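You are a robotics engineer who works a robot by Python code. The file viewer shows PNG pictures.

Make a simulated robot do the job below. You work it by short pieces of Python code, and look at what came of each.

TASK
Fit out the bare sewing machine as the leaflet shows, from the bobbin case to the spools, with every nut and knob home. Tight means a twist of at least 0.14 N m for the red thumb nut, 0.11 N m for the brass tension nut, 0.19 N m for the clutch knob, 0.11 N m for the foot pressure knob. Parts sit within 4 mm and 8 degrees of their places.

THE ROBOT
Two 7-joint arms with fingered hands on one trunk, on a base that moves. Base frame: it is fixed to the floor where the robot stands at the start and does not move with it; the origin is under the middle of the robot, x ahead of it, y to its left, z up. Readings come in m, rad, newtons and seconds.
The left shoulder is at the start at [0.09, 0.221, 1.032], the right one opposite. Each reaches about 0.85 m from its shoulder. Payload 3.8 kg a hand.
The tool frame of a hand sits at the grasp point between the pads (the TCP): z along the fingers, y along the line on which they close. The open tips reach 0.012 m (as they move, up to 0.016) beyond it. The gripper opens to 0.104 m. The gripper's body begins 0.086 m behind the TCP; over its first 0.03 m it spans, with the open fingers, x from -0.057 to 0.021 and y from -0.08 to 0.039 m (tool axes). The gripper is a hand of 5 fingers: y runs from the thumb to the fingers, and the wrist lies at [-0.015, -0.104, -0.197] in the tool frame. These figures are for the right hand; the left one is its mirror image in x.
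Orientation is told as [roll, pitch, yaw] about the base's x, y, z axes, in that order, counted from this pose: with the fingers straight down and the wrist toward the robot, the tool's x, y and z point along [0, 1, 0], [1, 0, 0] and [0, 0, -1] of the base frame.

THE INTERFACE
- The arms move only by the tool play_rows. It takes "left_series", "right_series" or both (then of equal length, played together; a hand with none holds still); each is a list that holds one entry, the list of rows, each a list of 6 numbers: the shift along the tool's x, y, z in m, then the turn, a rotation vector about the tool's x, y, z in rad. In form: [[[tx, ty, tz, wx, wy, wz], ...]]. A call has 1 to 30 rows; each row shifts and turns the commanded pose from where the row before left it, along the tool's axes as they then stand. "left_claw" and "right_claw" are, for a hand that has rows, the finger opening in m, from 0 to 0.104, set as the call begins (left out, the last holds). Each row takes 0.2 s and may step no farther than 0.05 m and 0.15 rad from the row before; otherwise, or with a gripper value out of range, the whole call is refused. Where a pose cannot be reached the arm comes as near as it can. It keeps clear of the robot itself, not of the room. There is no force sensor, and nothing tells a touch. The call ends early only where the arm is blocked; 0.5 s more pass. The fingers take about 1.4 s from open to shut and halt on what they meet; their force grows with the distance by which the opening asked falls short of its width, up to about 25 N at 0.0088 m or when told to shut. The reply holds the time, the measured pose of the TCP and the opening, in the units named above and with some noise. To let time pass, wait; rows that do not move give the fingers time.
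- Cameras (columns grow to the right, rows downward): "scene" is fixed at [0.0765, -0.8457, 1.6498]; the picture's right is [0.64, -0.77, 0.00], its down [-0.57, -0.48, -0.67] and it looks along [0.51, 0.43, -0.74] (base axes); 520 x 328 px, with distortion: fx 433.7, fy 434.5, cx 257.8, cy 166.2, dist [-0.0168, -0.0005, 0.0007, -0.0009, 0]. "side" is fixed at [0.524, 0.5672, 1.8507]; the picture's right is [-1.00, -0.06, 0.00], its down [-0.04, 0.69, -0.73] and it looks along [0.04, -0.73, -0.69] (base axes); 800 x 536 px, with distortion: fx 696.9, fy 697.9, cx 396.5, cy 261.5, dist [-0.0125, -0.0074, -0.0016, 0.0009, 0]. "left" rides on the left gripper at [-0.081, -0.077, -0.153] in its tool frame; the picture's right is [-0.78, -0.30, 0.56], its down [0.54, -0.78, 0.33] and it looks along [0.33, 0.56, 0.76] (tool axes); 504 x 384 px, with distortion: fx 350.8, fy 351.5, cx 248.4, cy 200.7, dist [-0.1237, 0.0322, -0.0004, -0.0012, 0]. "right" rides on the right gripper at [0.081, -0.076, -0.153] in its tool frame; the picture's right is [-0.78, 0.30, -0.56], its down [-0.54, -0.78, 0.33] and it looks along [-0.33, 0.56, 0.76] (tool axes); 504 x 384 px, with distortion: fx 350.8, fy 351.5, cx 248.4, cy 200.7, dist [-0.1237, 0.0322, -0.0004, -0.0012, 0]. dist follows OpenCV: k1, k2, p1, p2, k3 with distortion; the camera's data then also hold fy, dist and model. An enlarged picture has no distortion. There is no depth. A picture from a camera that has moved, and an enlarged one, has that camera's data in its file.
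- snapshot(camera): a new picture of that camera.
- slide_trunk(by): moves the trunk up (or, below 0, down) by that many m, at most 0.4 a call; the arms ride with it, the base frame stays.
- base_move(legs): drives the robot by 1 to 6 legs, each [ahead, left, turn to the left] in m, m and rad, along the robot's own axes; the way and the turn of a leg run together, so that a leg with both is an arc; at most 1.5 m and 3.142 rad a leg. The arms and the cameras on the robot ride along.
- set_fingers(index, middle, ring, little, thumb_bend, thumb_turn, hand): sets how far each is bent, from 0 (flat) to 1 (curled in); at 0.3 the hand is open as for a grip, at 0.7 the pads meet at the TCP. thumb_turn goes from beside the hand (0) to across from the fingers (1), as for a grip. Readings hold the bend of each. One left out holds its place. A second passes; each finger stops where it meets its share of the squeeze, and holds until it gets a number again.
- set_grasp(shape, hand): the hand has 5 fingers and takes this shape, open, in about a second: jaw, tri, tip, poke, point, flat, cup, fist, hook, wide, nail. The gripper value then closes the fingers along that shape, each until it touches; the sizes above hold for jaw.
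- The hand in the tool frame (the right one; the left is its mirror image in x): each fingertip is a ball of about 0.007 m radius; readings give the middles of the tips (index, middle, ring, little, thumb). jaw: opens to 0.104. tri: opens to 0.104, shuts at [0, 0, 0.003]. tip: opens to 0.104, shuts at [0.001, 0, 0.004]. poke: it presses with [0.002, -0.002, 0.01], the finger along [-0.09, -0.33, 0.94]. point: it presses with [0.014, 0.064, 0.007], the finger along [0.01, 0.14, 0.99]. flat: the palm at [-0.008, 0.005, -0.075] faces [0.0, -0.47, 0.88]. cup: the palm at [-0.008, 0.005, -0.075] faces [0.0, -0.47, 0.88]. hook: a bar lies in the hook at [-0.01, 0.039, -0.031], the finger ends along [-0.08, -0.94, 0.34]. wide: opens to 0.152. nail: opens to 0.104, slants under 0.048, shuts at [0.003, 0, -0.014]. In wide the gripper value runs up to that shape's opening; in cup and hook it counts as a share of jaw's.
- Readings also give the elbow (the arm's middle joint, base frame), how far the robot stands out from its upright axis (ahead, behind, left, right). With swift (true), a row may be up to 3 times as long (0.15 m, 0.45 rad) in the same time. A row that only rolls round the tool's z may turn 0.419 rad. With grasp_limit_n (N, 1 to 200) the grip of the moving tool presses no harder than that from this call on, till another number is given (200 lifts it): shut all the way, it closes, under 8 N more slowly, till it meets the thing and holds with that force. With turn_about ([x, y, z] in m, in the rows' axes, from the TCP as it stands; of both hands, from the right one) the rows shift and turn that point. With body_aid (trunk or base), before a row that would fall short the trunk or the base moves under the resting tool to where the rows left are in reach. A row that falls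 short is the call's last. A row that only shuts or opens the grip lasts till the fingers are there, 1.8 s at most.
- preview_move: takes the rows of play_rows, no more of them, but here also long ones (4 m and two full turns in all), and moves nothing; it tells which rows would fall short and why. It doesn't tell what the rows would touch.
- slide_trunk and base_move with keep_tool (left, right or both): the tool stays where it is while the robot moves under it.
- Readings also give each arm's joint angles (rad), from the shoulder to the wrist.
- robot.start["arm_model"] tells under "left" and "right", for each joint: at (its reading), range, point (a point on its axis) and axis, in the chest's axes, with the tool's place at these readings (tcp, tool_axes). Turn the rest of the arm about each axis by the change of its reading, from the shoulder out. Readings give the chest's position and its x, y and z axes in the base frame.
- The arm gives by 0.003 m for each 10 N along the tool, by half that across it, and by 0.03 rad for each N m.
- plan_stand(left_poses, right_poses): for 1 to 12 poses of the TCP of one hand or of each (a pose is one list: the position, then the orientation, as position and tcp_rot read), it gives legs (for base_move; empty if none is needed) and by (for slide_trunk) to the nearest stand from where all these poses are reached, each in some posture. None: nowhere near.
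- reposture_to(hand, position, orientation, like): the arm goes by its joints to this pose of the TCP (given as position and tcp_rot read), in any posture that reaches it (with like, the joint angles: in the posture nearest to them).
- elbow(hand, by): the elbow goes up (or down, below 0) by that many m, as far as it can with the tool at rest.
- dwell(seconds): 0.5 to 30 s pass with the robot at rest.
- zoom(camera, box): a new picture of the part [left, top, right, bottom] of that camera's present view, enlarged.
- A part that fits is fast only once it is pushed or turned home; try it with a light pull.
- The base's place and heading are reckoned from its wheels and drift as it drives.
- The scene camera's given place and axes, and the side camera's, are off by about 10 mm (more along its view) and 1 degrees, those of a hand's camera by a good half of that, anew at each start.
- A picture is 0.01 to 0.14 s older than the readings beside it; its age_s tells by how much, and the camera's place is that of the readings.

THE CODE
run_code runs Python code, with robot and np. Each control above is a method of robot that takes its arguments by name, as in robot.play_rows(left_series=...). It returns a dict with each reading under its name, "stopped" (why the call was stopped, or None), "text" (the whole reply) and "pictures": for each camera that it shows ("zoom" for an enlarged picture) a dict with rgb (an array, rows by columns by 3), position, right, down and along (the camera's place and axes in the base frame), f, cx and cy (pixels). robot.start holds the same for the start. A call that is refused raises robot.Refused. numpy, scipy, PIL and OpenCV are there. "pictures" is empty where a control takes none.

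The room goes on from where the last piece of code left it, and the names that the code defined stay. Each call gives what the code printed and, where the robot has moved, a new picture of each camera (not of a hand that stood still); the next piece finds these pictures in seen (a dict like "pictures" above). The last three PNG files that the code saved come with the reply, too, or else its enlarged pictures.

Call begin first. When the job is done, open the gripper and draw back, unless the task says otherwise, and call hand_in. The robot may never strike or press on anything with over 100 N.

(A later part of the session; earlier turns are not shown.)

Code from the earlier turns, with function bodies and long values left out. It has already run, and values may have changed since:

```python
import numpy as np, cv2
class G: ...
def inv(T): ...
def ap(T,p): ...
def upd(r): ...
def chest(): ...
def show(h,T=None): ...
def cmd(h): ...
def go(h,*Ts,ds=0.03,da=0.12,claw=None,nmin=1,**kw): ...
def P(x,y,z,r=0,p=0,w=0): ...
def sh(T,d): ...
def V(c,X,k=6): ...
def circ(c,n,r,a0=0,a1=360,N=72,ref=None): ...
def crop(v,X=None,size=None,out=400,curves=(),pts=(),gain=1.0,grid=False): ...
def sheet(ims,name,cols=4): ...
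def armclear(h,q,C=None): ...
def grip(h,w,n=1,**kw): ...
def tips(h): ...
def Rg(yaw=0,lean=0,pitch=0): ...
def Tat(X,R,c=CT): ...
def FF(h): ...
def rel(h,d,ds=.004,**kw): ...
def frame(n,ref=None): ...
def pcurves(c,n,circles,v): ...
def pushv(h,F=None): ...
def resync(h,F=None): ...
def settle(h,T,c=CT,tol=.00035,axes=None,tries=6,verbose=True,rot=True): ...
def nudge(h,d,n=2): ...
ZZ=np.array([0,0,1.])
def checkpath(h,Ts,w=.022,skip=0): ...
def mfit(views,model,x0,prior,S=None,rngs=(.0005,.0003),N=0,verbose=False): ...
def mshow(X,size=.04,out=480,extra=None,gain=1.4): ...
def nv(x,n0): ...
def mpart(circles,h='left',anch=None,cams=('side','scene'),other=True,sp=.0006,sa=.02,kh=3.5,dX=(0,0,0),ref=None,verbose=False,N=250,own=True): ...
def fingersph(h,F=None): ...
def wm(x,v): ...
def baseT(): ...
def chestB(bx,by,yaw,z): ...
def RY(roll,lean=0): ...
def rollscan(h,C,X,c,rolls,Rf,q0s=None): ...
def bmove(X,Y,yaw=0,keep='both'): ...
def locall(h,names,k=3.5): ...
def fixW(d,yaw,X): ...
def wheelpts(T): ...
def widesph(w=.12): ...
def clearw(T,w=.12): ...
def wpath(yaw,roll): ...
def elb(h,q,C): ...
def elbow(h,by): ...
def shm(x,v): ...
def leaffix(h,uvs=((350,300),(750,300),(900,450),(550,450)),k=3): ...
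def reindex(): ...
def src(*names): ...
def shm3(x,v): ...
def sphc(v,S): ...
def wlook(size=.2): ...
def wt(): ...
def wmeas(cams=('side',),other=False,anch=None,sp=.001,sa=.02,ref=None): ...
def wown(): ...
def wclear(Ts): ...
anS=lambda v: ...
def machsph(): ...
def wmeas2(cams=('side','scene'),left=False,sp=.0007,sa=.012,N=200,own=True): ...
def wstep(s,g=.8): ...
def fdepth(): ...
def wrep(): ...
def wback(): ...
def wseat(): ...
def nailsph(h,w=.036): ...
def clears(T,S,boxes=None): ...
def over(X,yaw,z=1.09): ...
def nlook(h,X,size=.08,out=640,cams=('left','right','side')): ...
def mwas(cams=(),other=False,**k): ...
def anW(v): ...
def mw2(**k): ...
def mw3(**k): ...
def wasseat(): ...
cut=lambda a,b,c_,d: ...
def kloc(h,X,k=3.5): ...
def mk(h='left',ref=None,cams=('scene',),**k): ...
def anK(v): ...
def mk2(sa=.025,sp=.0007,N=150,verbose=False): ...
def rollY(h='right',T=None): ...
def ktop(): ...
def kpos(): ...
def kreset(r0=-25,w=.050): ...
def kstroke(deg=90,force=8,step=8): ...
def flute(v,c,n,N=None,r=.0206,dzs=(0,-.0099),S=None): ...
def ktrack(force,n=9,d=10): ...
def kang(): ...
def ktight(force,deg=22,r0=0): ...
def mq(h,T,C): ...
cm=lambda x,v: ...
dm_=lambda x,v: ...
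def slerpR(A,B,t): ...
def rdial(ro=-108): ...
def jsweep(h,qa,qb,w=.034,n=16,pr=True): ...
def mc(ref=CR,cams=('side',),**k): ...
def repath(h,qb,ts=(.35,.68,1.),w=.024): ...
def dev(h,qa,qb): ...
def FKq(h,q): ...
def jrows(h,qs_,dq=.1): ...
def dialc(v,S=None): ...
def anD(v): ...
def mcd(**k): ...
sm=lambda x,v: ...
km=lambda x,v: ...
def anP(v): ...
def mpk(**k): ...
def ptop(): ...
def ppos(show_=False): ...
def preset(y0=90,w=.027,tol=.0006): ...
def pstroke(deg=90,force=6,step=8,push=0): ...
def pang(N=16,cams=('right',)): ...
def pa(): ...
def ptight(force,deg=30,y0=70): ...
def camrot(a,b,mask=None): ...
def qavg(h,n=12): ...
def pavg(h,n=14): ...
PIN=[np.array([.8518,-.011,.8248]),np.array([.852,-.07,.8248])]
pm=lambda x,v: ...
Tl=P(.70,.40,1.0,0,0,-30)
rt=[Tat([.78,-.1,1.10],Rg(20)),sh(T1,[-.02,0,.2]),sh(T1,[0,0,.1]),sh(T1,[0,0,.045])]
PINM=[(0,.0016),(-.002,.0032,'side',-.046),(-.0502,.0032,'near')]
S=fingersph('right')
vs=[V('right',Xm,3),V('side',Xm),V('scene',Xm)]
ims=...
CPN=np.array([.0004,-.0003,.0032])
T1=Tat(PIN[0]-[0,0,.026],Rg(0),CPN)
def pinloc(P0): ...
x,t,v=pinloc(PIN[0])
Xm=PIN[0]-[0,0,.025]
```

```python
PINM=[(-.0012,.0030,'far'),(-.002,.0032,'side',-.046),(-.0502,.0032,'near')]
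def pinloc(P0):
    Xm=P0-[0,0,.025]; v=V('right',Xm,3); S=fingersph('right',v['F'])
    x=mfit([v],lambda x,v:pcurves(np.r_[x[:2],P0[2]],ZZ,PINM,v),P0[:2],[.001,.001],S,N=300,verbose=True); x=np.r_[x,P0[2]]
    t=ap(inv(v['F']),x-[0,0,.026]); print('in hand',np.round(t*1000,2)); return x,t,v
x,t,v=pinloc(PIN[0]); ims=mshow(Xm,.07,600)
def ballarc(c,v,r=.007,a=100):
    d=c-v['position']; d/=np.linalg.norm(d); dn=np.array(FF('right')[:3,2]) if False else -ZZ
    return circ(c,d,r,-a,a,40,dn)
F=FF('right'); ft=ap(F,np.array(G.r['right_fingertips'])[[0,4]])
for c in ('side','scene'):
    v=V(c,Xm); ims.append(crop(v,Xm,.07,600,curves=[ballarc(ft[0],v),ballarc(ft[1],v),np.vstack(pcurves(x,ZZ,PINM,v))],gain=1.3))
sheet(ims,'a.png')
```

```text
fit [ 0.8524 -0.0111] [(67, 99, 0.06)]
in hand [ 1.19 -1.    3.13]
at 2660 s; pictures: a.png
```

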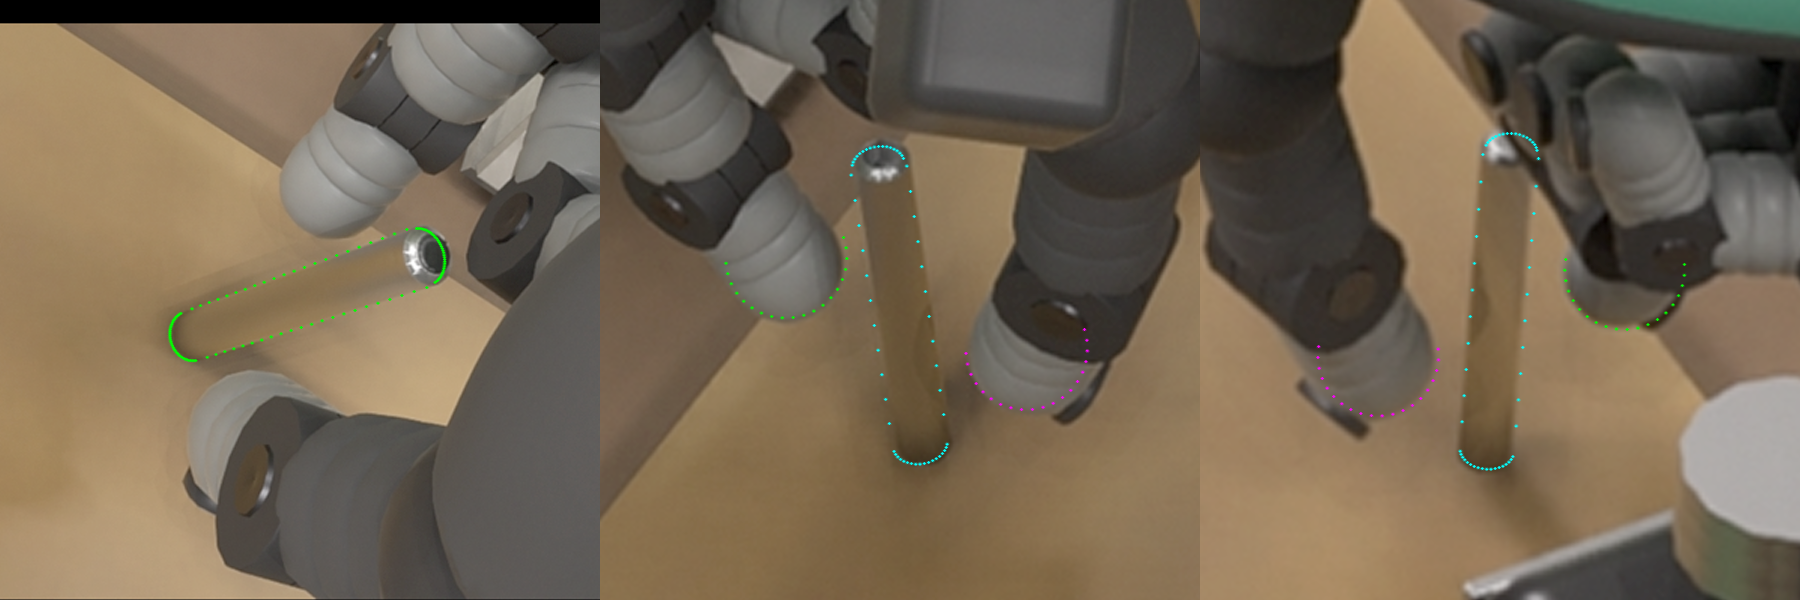

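```python
def centre_on(meas,c,tolx=.0003,toly=.0009,tries=8):
    for k in range(tries):
        t=meas(); e=t-c
        if abs(e[0])<tolx*(1+.08*k) and abs(e[1])<toly: return True
        d=cmd('right')[:3,:3]@np.r_[e[:2]*(1 if k==0 else .7),0]; nudge('right',d)
    return False
ok=centre_on(lambda:pinloc(PIN[0])[1],CPN); print(ok,np.round(pushv('right')*1000,1))
if ok:
    resync('right'); grip('right',0.0,grasp_limit_n=5); upd(robot.dwell(seconds=.5)); print(G.r['right_grip_width'],tips('right'))
    x,t,v=pinloc(PIN[0])
    sheet(mshow(Xm,.07,600)+[crop(V(c,Xm),Xm,.07,600,pts=[PIN[0]],gain=1.3) for c in ('side','scene')],'a.png')
```

```text
fit [ 0.8524 -0.0111] [(67, 95, 0.07)]
in hand [ 1.19 -1.    3.13]
  fit [ 0.8534 -0.012 ] [(76, 107, 0.08)]
in hand [-1.58  1.46  4.53]
  fit [ 0.8519 -0.0114] [(73, 99, 0.07)]
in hand [ 0.86 -1.01  3.87]
  fit [ 0.8527 -0.0118] [(54, 95, 0.12)]
in hand [ 0.52 -0.12  3.61]
True [ 0.3 -0.1 -0.1]
0.0007 [[1.9, 6.0, 4.7], [-8.9, -4.1, -54.0], [-25.3, -6.4, -61.8], [-36.2, -6.6, -68.3], [-0.2, -11.5, 3.6]]
  fit [ 0.8507 -0.0094] [(42, 66, 0.07)]
in hand [ 1.49 -3.16  3.5 ]
at 2663 s; pictures: scene, right, side, a.png
```

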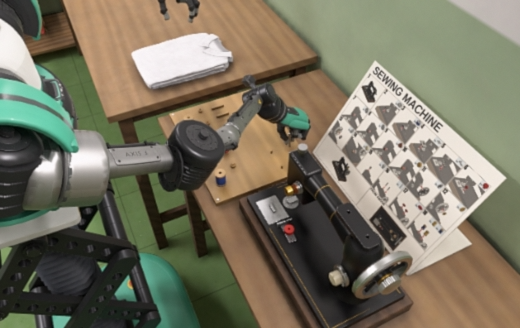

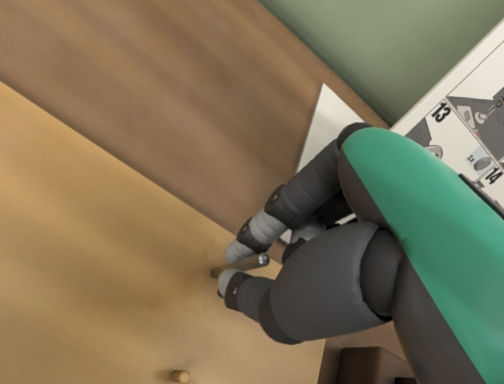

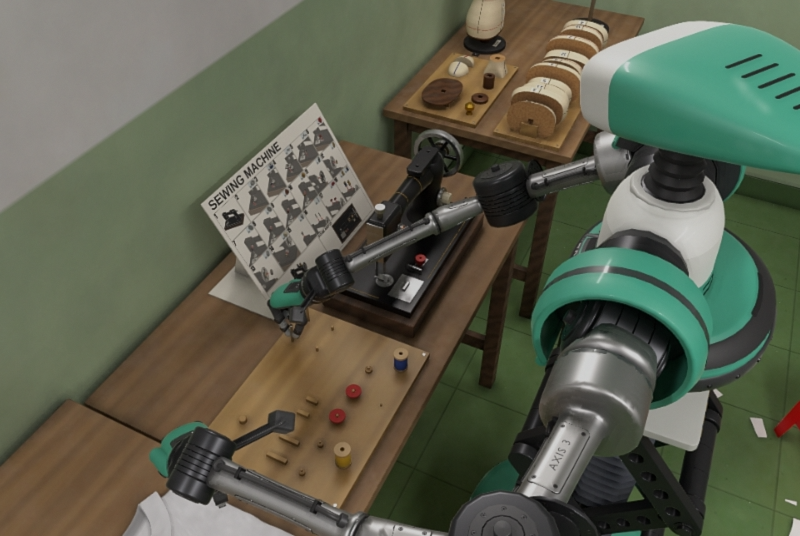

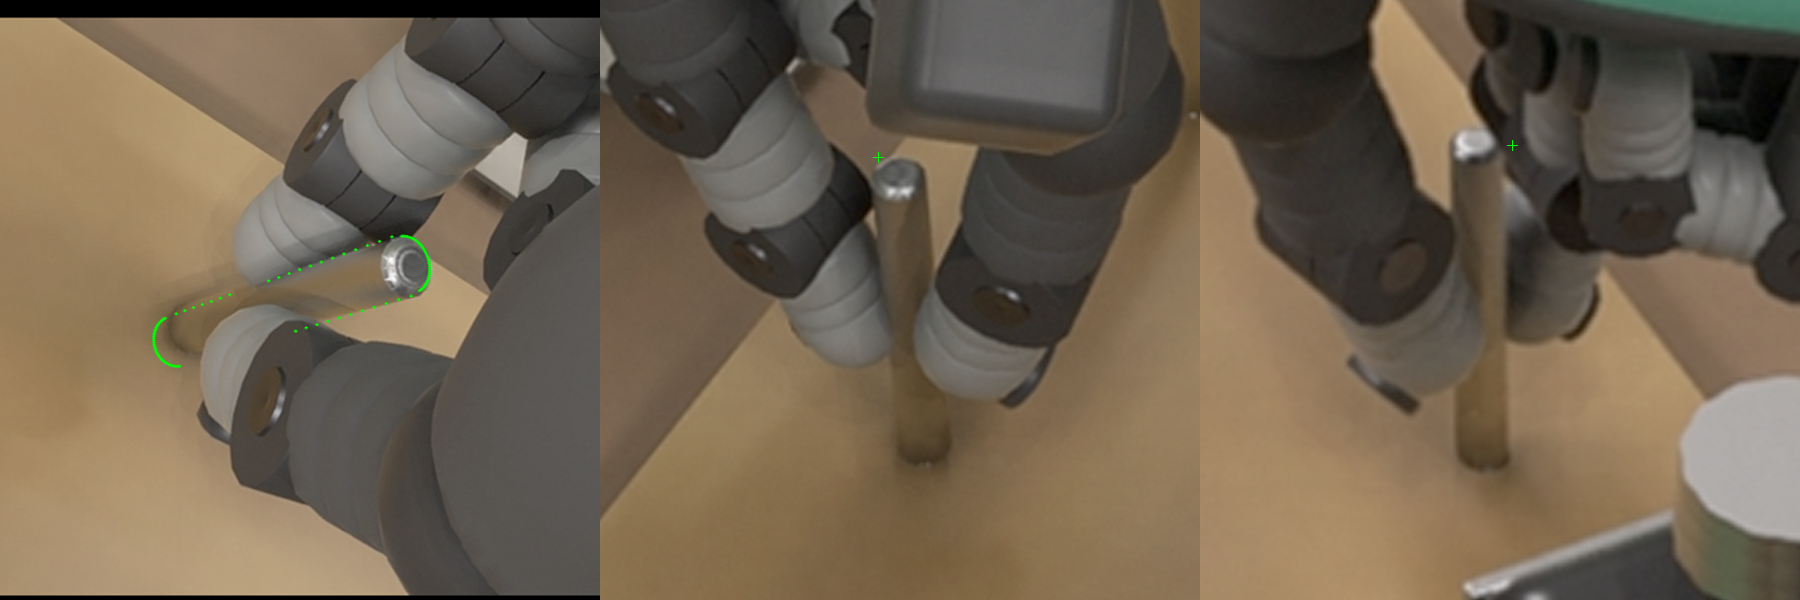

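```python
PINH=[(.0248,.0030,'far'),(.024,.0032,'side',-.046),(-.0242,.0032,'near')]
def mpin(anch=None,cams=('side','scene'),ref=None,sp=.0008,sa=.04,**k):
    return mpart(PINH,'right',anch,cams=cams,other=False,ref=ref,kh=2.6,N=300,sp=sp,sa=sa,**k)
grip('right',.018); upd(robot.dwell(seconds=.5))
F=FF('right'); G.ch=ap(inv(F),PIN[0]-[0,0,.026]); G.nh=F[:3,:3].T@ZZ
c,n=mpin(ref=PIN[0]-[0,0,.026],verbose=True); ims=mshow(Xm,.07,600); sheet(ims,'a.png')
```

```text
fit [ 0.851  -0.0112  0.7986 -0.0007  0.0002] [(40, 81, 0.16), (24, 50, 0.15), (62, 90, 0.08)]
  rel [-1.4   0.24  0.11] n [-0.033  0.012  0.999] inhand [-0.3 -2.3  2.9] 0.0187
at 2665 s; pictures: scene, right, side, a.png
```

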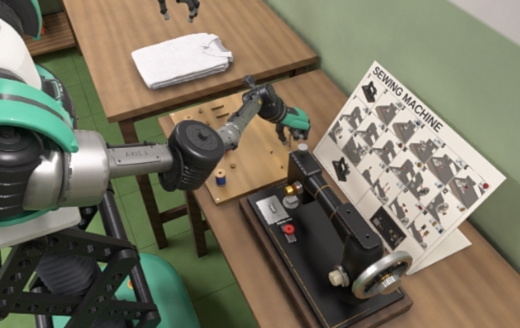

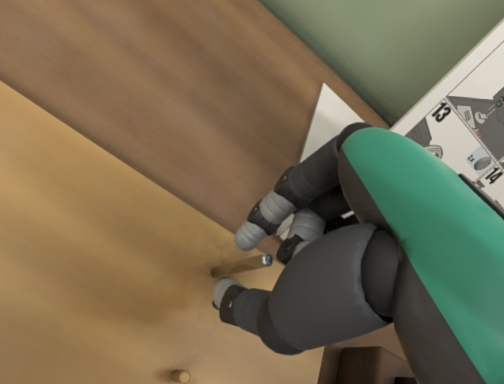

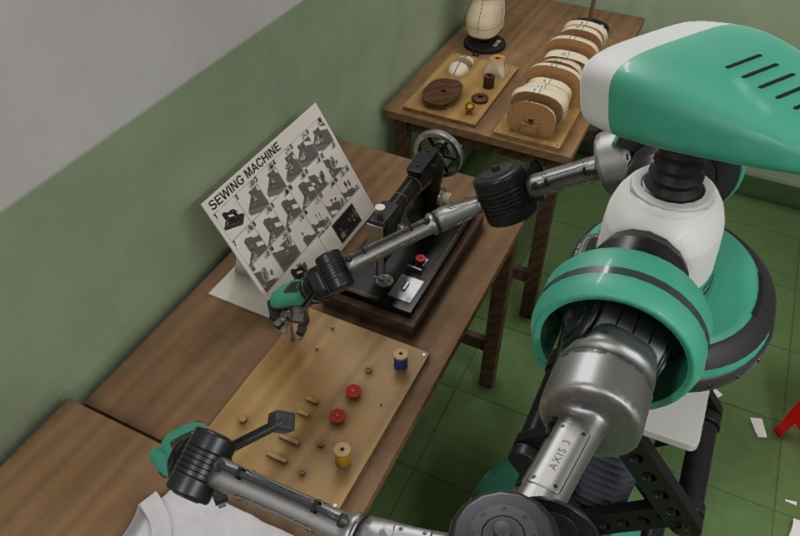

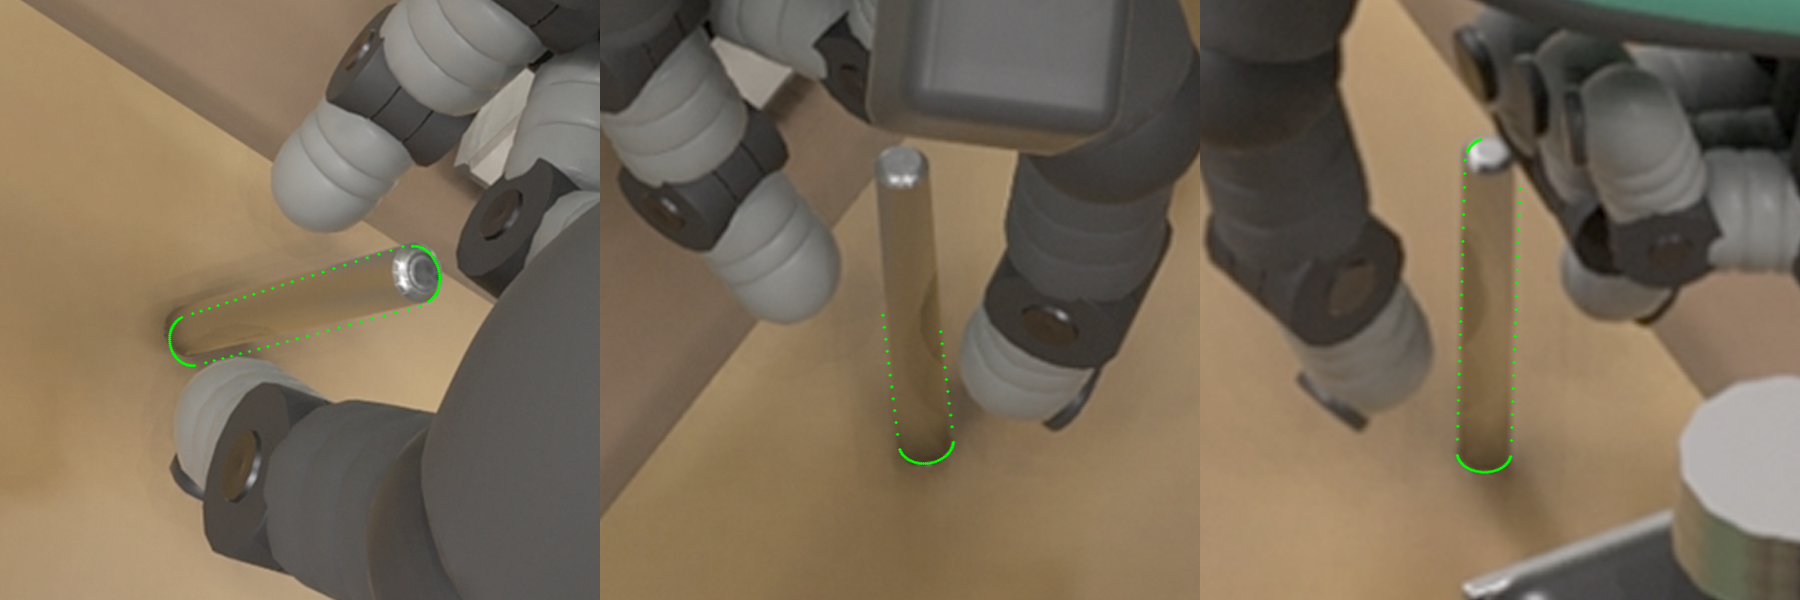

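```python
CPN=np.array([.0007,-.0026,.0035])
def mh():
    G.ch=ap(inv(FF('right')),G.c); mpin(ref=PIN[0]-[0,0,.026],sp=.0005,sa=.015); return G.ch
ok=centre_on(mh,CPN,tolx=.00035); print(ok,np.round(pushv('right')*1000,1))
if ok:
    resync('right'); grip('right',0.0,grasp_limit_n=5); upd(robot.dwell(seconds=.5)); print(G.r['right_grip_width'],tips('right'))
    c,n=mpin(ref=PIN[0]-[0,0,.026]); print(np.round(G.nh,3))
    sheet(mshow(Xm,.07,600),'a.png')
```

```text
rel [-1.42  0.25  0.03] n [-0.035  0.012  0.999] inhand [-0.3 -2.4  3. ] 0.0187
  rel [-1.43 -0.07 -0.11] n [-0.042 -0.014  0.999] inhand [ 0.7 -1.4  4.2] 0.0187
  rel [-1.35  0.43 -0.27] n [-0.041  0.012  0.999] inhand [ 1.3 -2.6  4.1] 0.0187
  rel [-1.31  0.48 -0.27] n [-0.04   0.016  0.999] inhand [ 1.  -2.6  4.4] 0.0187
True [ 1.  -0.2 -0.6]
0.0014 [[0.7, 8.6, 3.7], [-8.5, -4.0, -56.4], [-25.1, -6.0, -63.0], [-36.6, -7.3, -68.8], [0.1, -8.8, 3.5]]
  rel [ 1.21  0.4  -0.51] n [0.068 0.018 0.998] inhand [ 1.9 -1.2  4.4] 0.0014
[ 0.022  0.067 -0.998]
at 2669 s; pictures: scene, right, side, a.png
```

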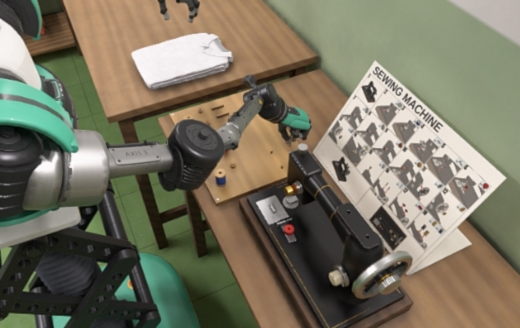

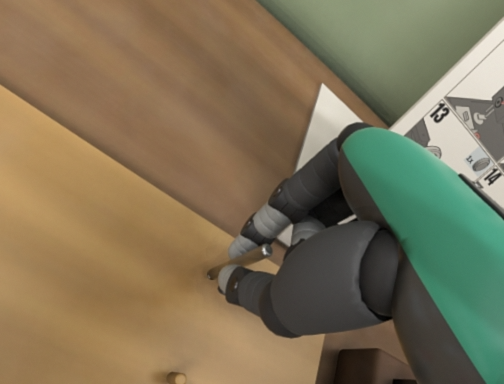

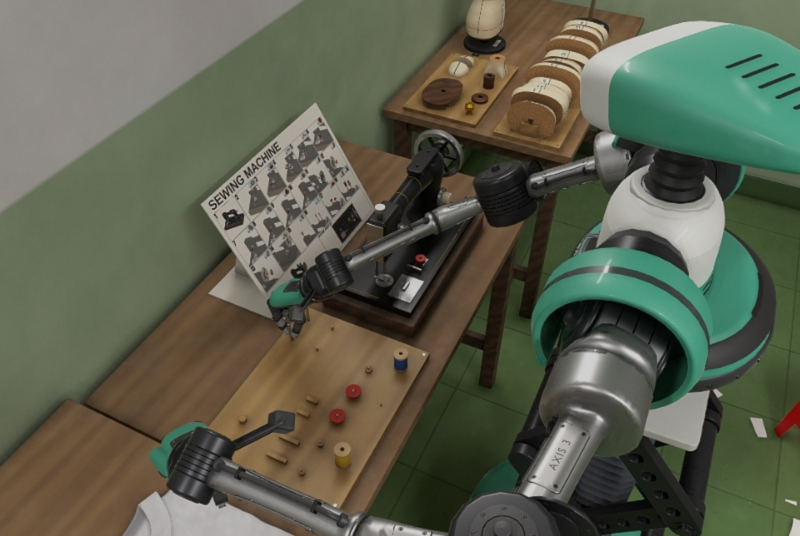

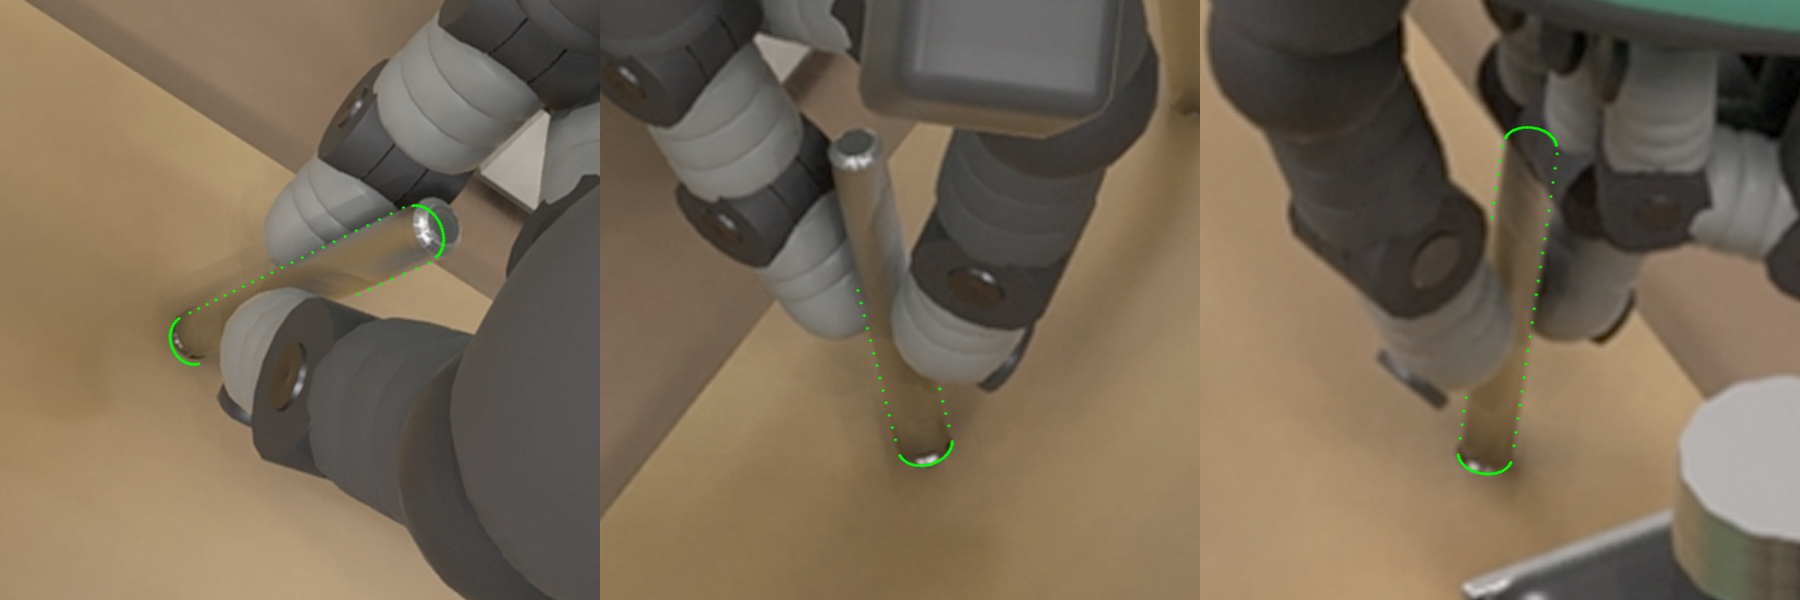

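```python
G.ch=np.array([.001,-.0005,.0028])
ims=[]
for k in range(2):
    c,n=mpin(ref=PIN[0]-[0,0,.026],sp=.0009,sa=.02,verbose=True); print(np.round(G.nh,3),tips('right')[0],tips('right')[4]); ims+=mshow(Xm,.07,560)
    if k==0: upd(robot.dwell(seconds=4))
sheet(ims,'a.png',3)
```

```text
fit [ 0.8544 -0.0113  0.7989  0.0005 -0.0007] [(81, 100, 0.06), (10, 47, 0.38), (17, 63, 0.38)]
  rel [1.97 0.11 0.37] n [ 0.092 -0.019  0.996] inhand [ 1.6 -0.4  3.5] 0.0014
[-0.015  0.091 -0.996] [0.7, 8.6, 3.7] [0.1, -8.8, 3.5]
  fit [ 0.8544 -0.0113  0.7989 -0.      0.    ] [(78, 99, 0.07), (12, 50, 0.3), (13, 63, 0.35)]
  rel [1.98 0.13 0.42] n [ 0.09  -0.019  0.996] inhand [ 1.6 -0.4  3.4] 0.0014
[-0.014  0.09  -0.996] [0.7, 8.6, 3.7] [0.1, -8.8, 3.5]
at 2673 s; pictures: scene, side, a.png
```

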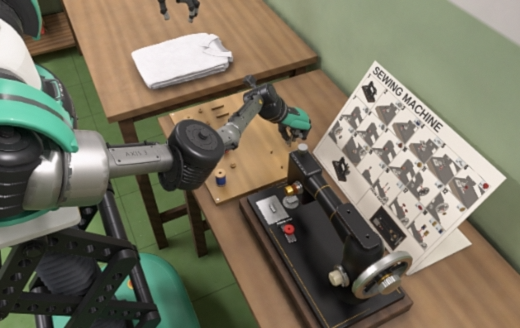

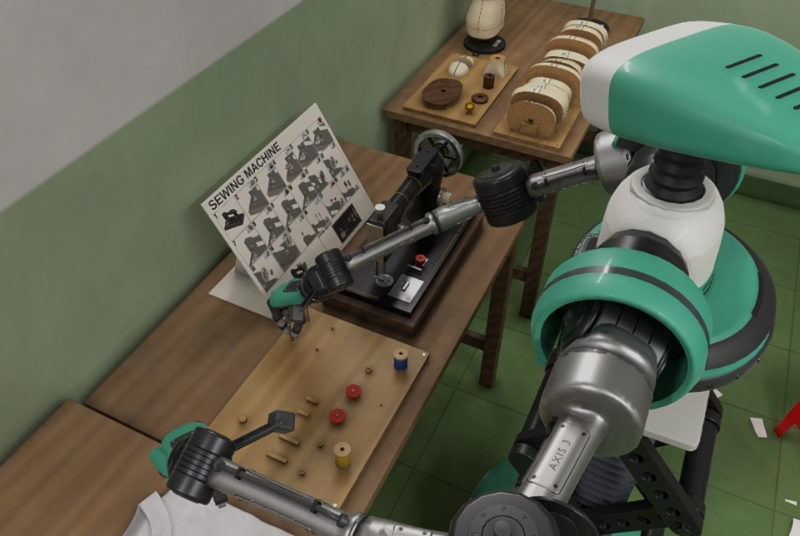

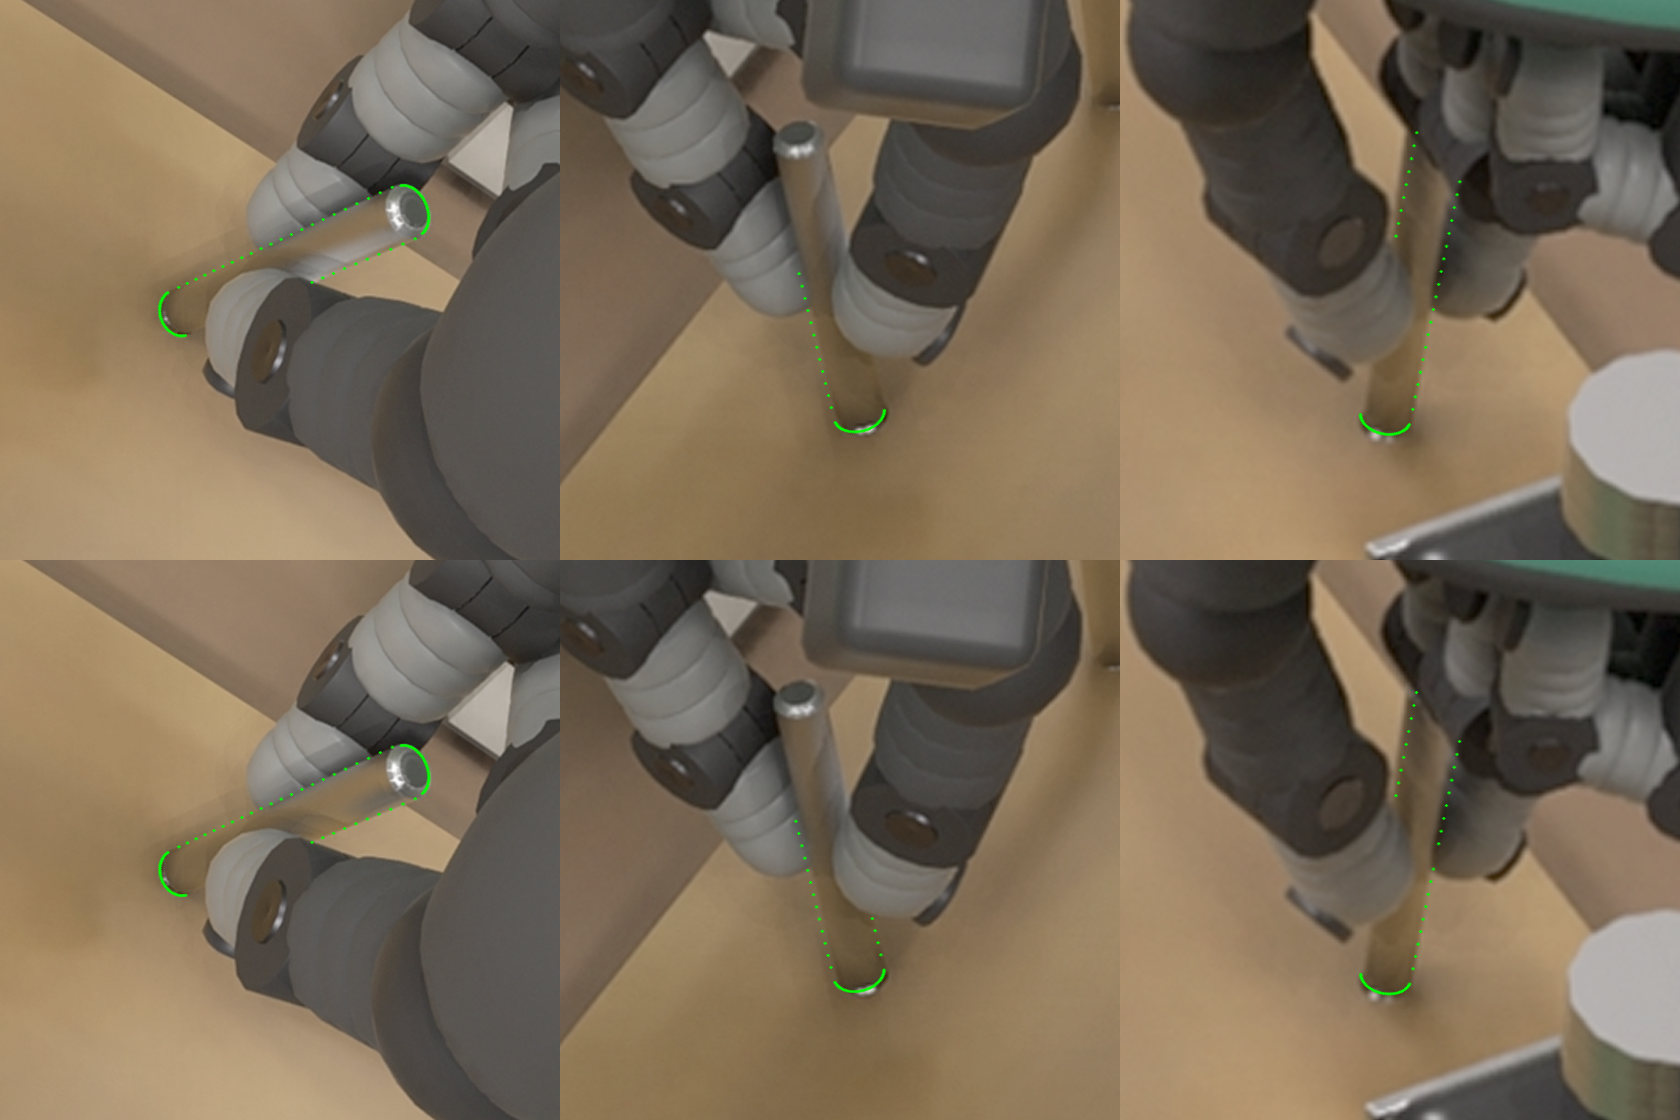

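```python
def balls(v,r=.0068):
    F=v['F']; ft=np.array(G.r['right_fingertips'])[[0,4]]; out=[]; cs=[]
    for t,sg,a0,a1 in ((ft[0],1,-75,35),(ft[1],-1,-15,95)):
        c0=ap(F,t); d=c0-v['position']; d/=np.linalg.norm(d); B=frame(d)[:,:2]; dn=F[:3,2]
        mk=lambda x,v_:[circ(c0+B@x,d,r,a0,a1,40,dn)]
        x=mfit([v],mk,[0,0],[.0006,.0006],None,N=120); out.append(c0+B@x); cs+=mk(x,v)
    return out,cs
v=V('right',ap(FF('right'),[0,0,.003]),3.5); b,cs=balls(v)
print([np.round(ap(inv(v['F']),q)*1000,1) for q in b])
S=fingersph('right',v['F']); n0=G.n
x=mfit([v],lambda x,v:pcurves(x[:3],nv(x,n0),PINH,v),np.r_[G.c,0,0],[.0003]*3+[.0002]*2,S,N=150); c_,n_=x[:3],nv(x,n0)
m=(b[0]+b[1])/2; e=np.cross(n_,m-v['position']); e/=np.linalg.norm(e); ex=v['F'][:3,0]
print('dx',(c_-m)@e/(ex@e)*1000)
sheet([crop(v,m,.06,900,curves=cs+[np.vstack(pcurves(c_,n_,PINH,v))],pts=b+[m,c_],gain=1.3)],'a.png')
```

```text
[array([2. , 8.7, 4.3]), array([ 1.3, -8.6,  4. ])]
dx -0.5158701104602704
at 2673 s; pictures: a.png
```

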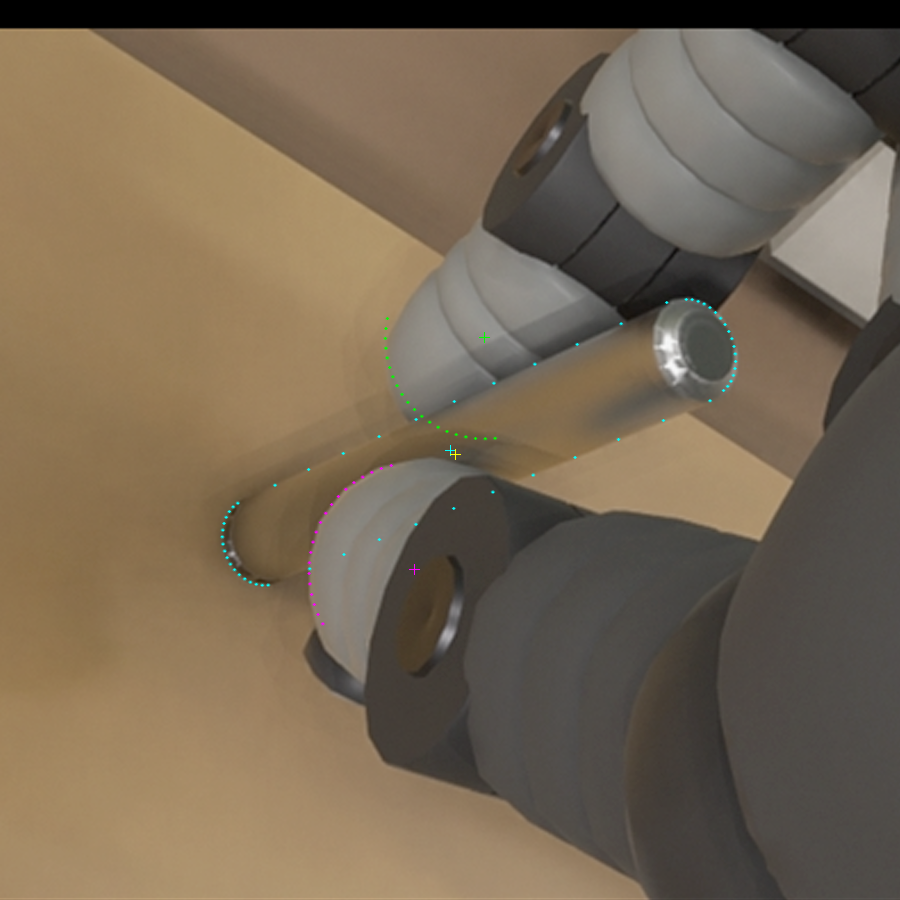

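```python
def pinh(sp=.0005,sa=.03):
    "hand camera only"
    X=ap(FF('right'),G.ch); v=V('right',X,2.6); F=v['F']; S=fingersph('right',F); n0=F[:3,:3]@G.nh
    x=mfit([v],lambda x,v:pcurves(x[:3],nv(x,n0),PINH,v),np.r_[ap(F,G.ch),0,0],[sp]*3+[sa/50]*2,S,N=250); c,n=x[:3],nv(x,n0)
    print('  hand',np.round(ap(inv(F),c)*1000,1),np.round(F[:3,:3].T@n,3)); return c,n,F
nudge('right',[-.0018,0,0]); c,n=mpin(ref=PIN[0]-[0,0,.026],sp=.0006,sa=.04); print(np.round(G.nh,3)); ims=mshow(Xm,.08,560)
rel('right',[0,0,.005],ds=.002); c,n=mpin(ref=PIN[0]-[0,0,.026],sp=.0006,sa=.03); print(np.round(G.nh,3),tips('right')[0],tips('right')[4],np.round(pushv('right')*1000,1)); ims+=mshow(Xm,.08,560)
sheet(ims,'a.png',3)
```

```text
rel [-0.12  0.29  0.61] n [ 0.028 -0.014  1.   ] inhand [ 1.8 -0.6  2.8] 0.0014
[-0.01   0.028 -1.   ]
  rel [-0.1   0.04  5.37] n [ 0.038 -0.026  0.999] inhand [ 1.5 -0.4  3.7] 0.0014
[-0.022  0.038 -0.999] [0.7, 8.6, 3.7] [0.1, -8.8, 3.5] [-0.1  0.5 -0.3]
at 2675 s; pictures: scene, right, side, a.png
```

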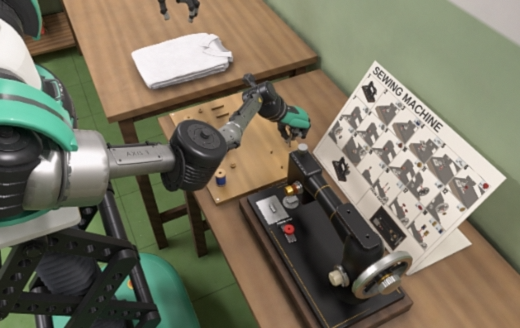

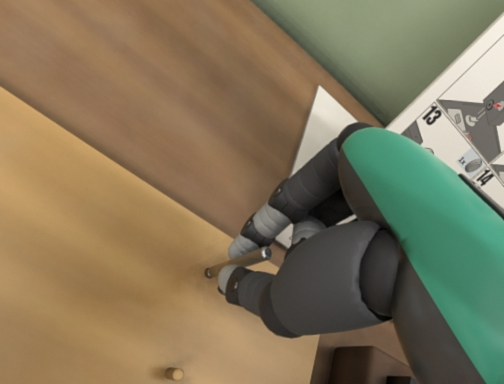

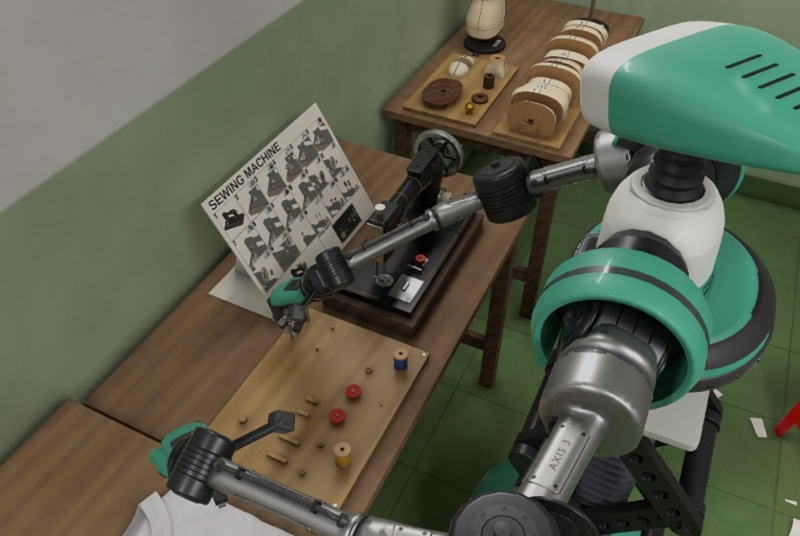

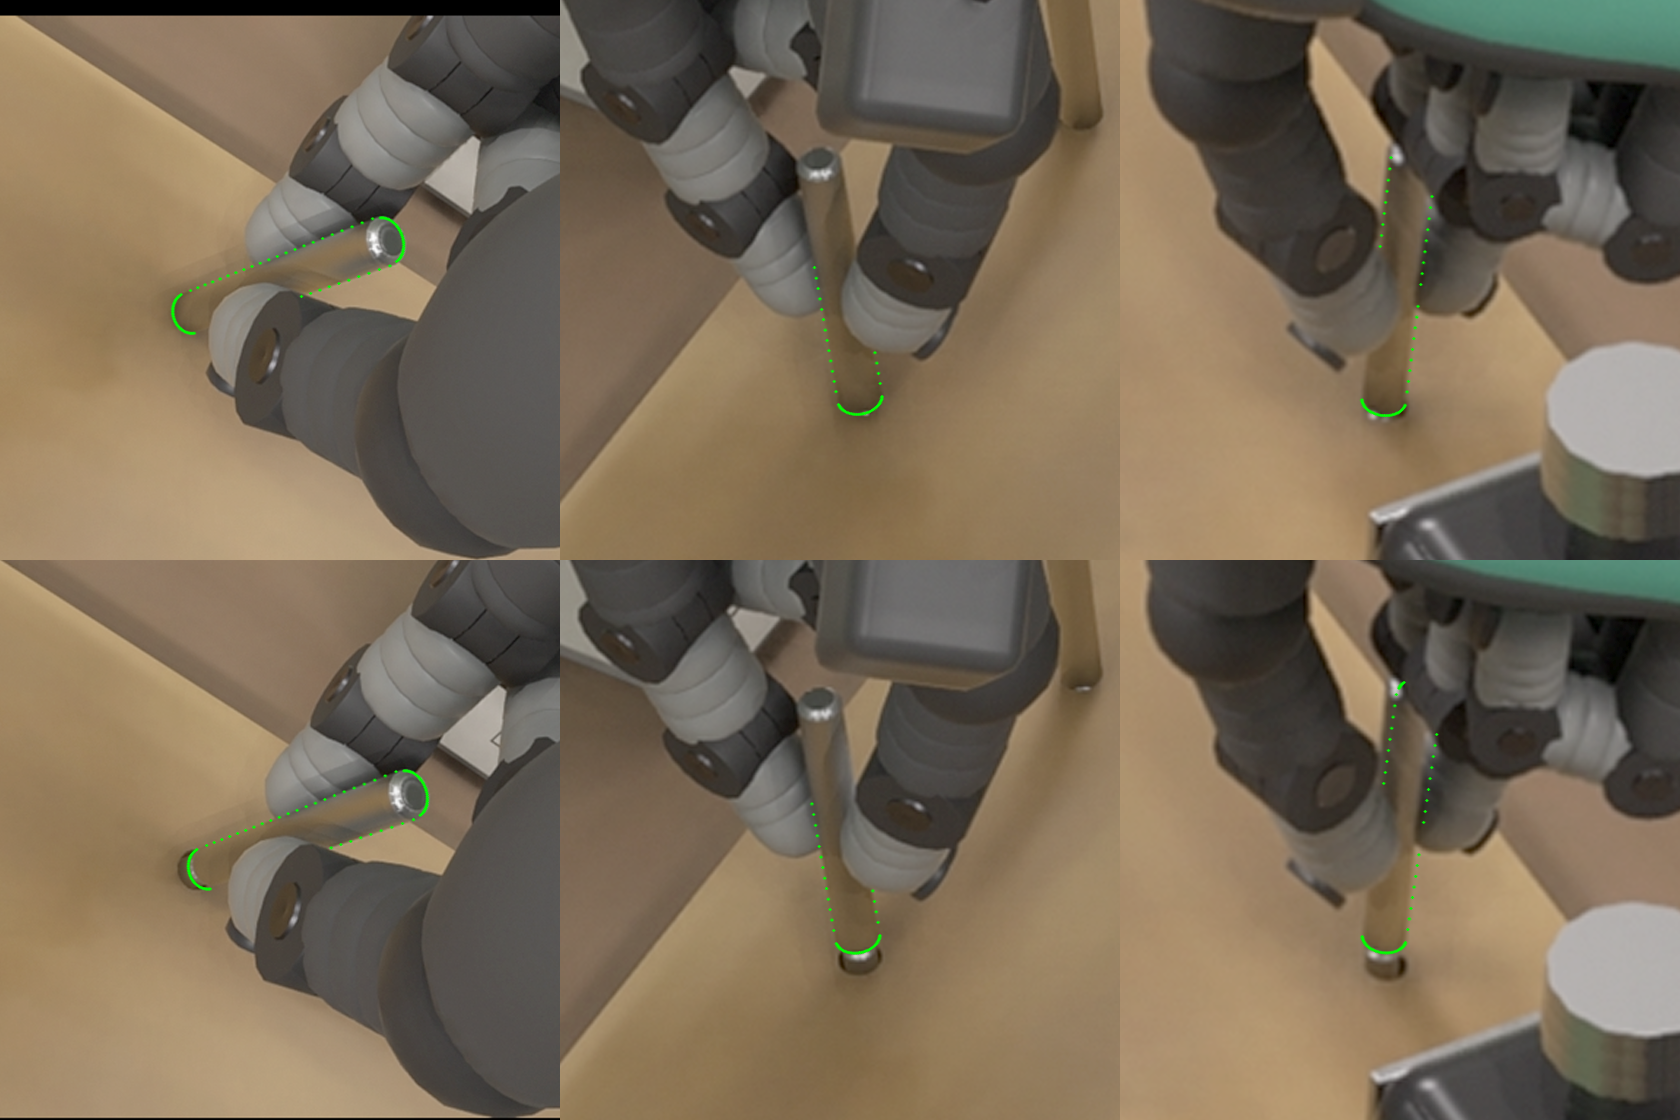

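```python
rel('right',[0,0,.008],ds=.002); ims=[]
for k in range(3):
    pinh(); print(tips('right')[0],tips('right')[4]); ims+=mshow(ap(FF('right'),[0,0,.004]),.08,560)
    if k<2: upd(robot.dwell(seconds=3))
c,n=mpin(ref=PIN[0]-[0,0,.026],sp=.0006,sa=.03); print(np.round(G.nh,3))
X=c-n*.028
ims+=mshow(X,.04,560)
sheet(ims,'a.png',3)
```

```text
hand [ 0.5 -0.   4.1] [ 0.004  0.044 -0.999]
[0.7, 8.6, 3.7] [-0.8, -9.1, 2.5]
  hand [ 1.2 -0.3  3.5] [ 0.005  0.039 -0.999]
[0.7, 8.6, 3.7] [-0.4, -9.5, 3.0]
  hand [ 1.5 -0.2  3.8] [ 0.003  0.042 -0.999]
[0.7, 8.6, 3.7] [0.9, -8.8, 3.0]
  rel [-0.94  0.22 13.44] n [0.052 0.006 0.999] inhand [ 1.8 -0.7  3.1] 0.001
[ 0.01   0.052 -0.999]
at 2682 s; pictures: scene, right, side, a.png
```

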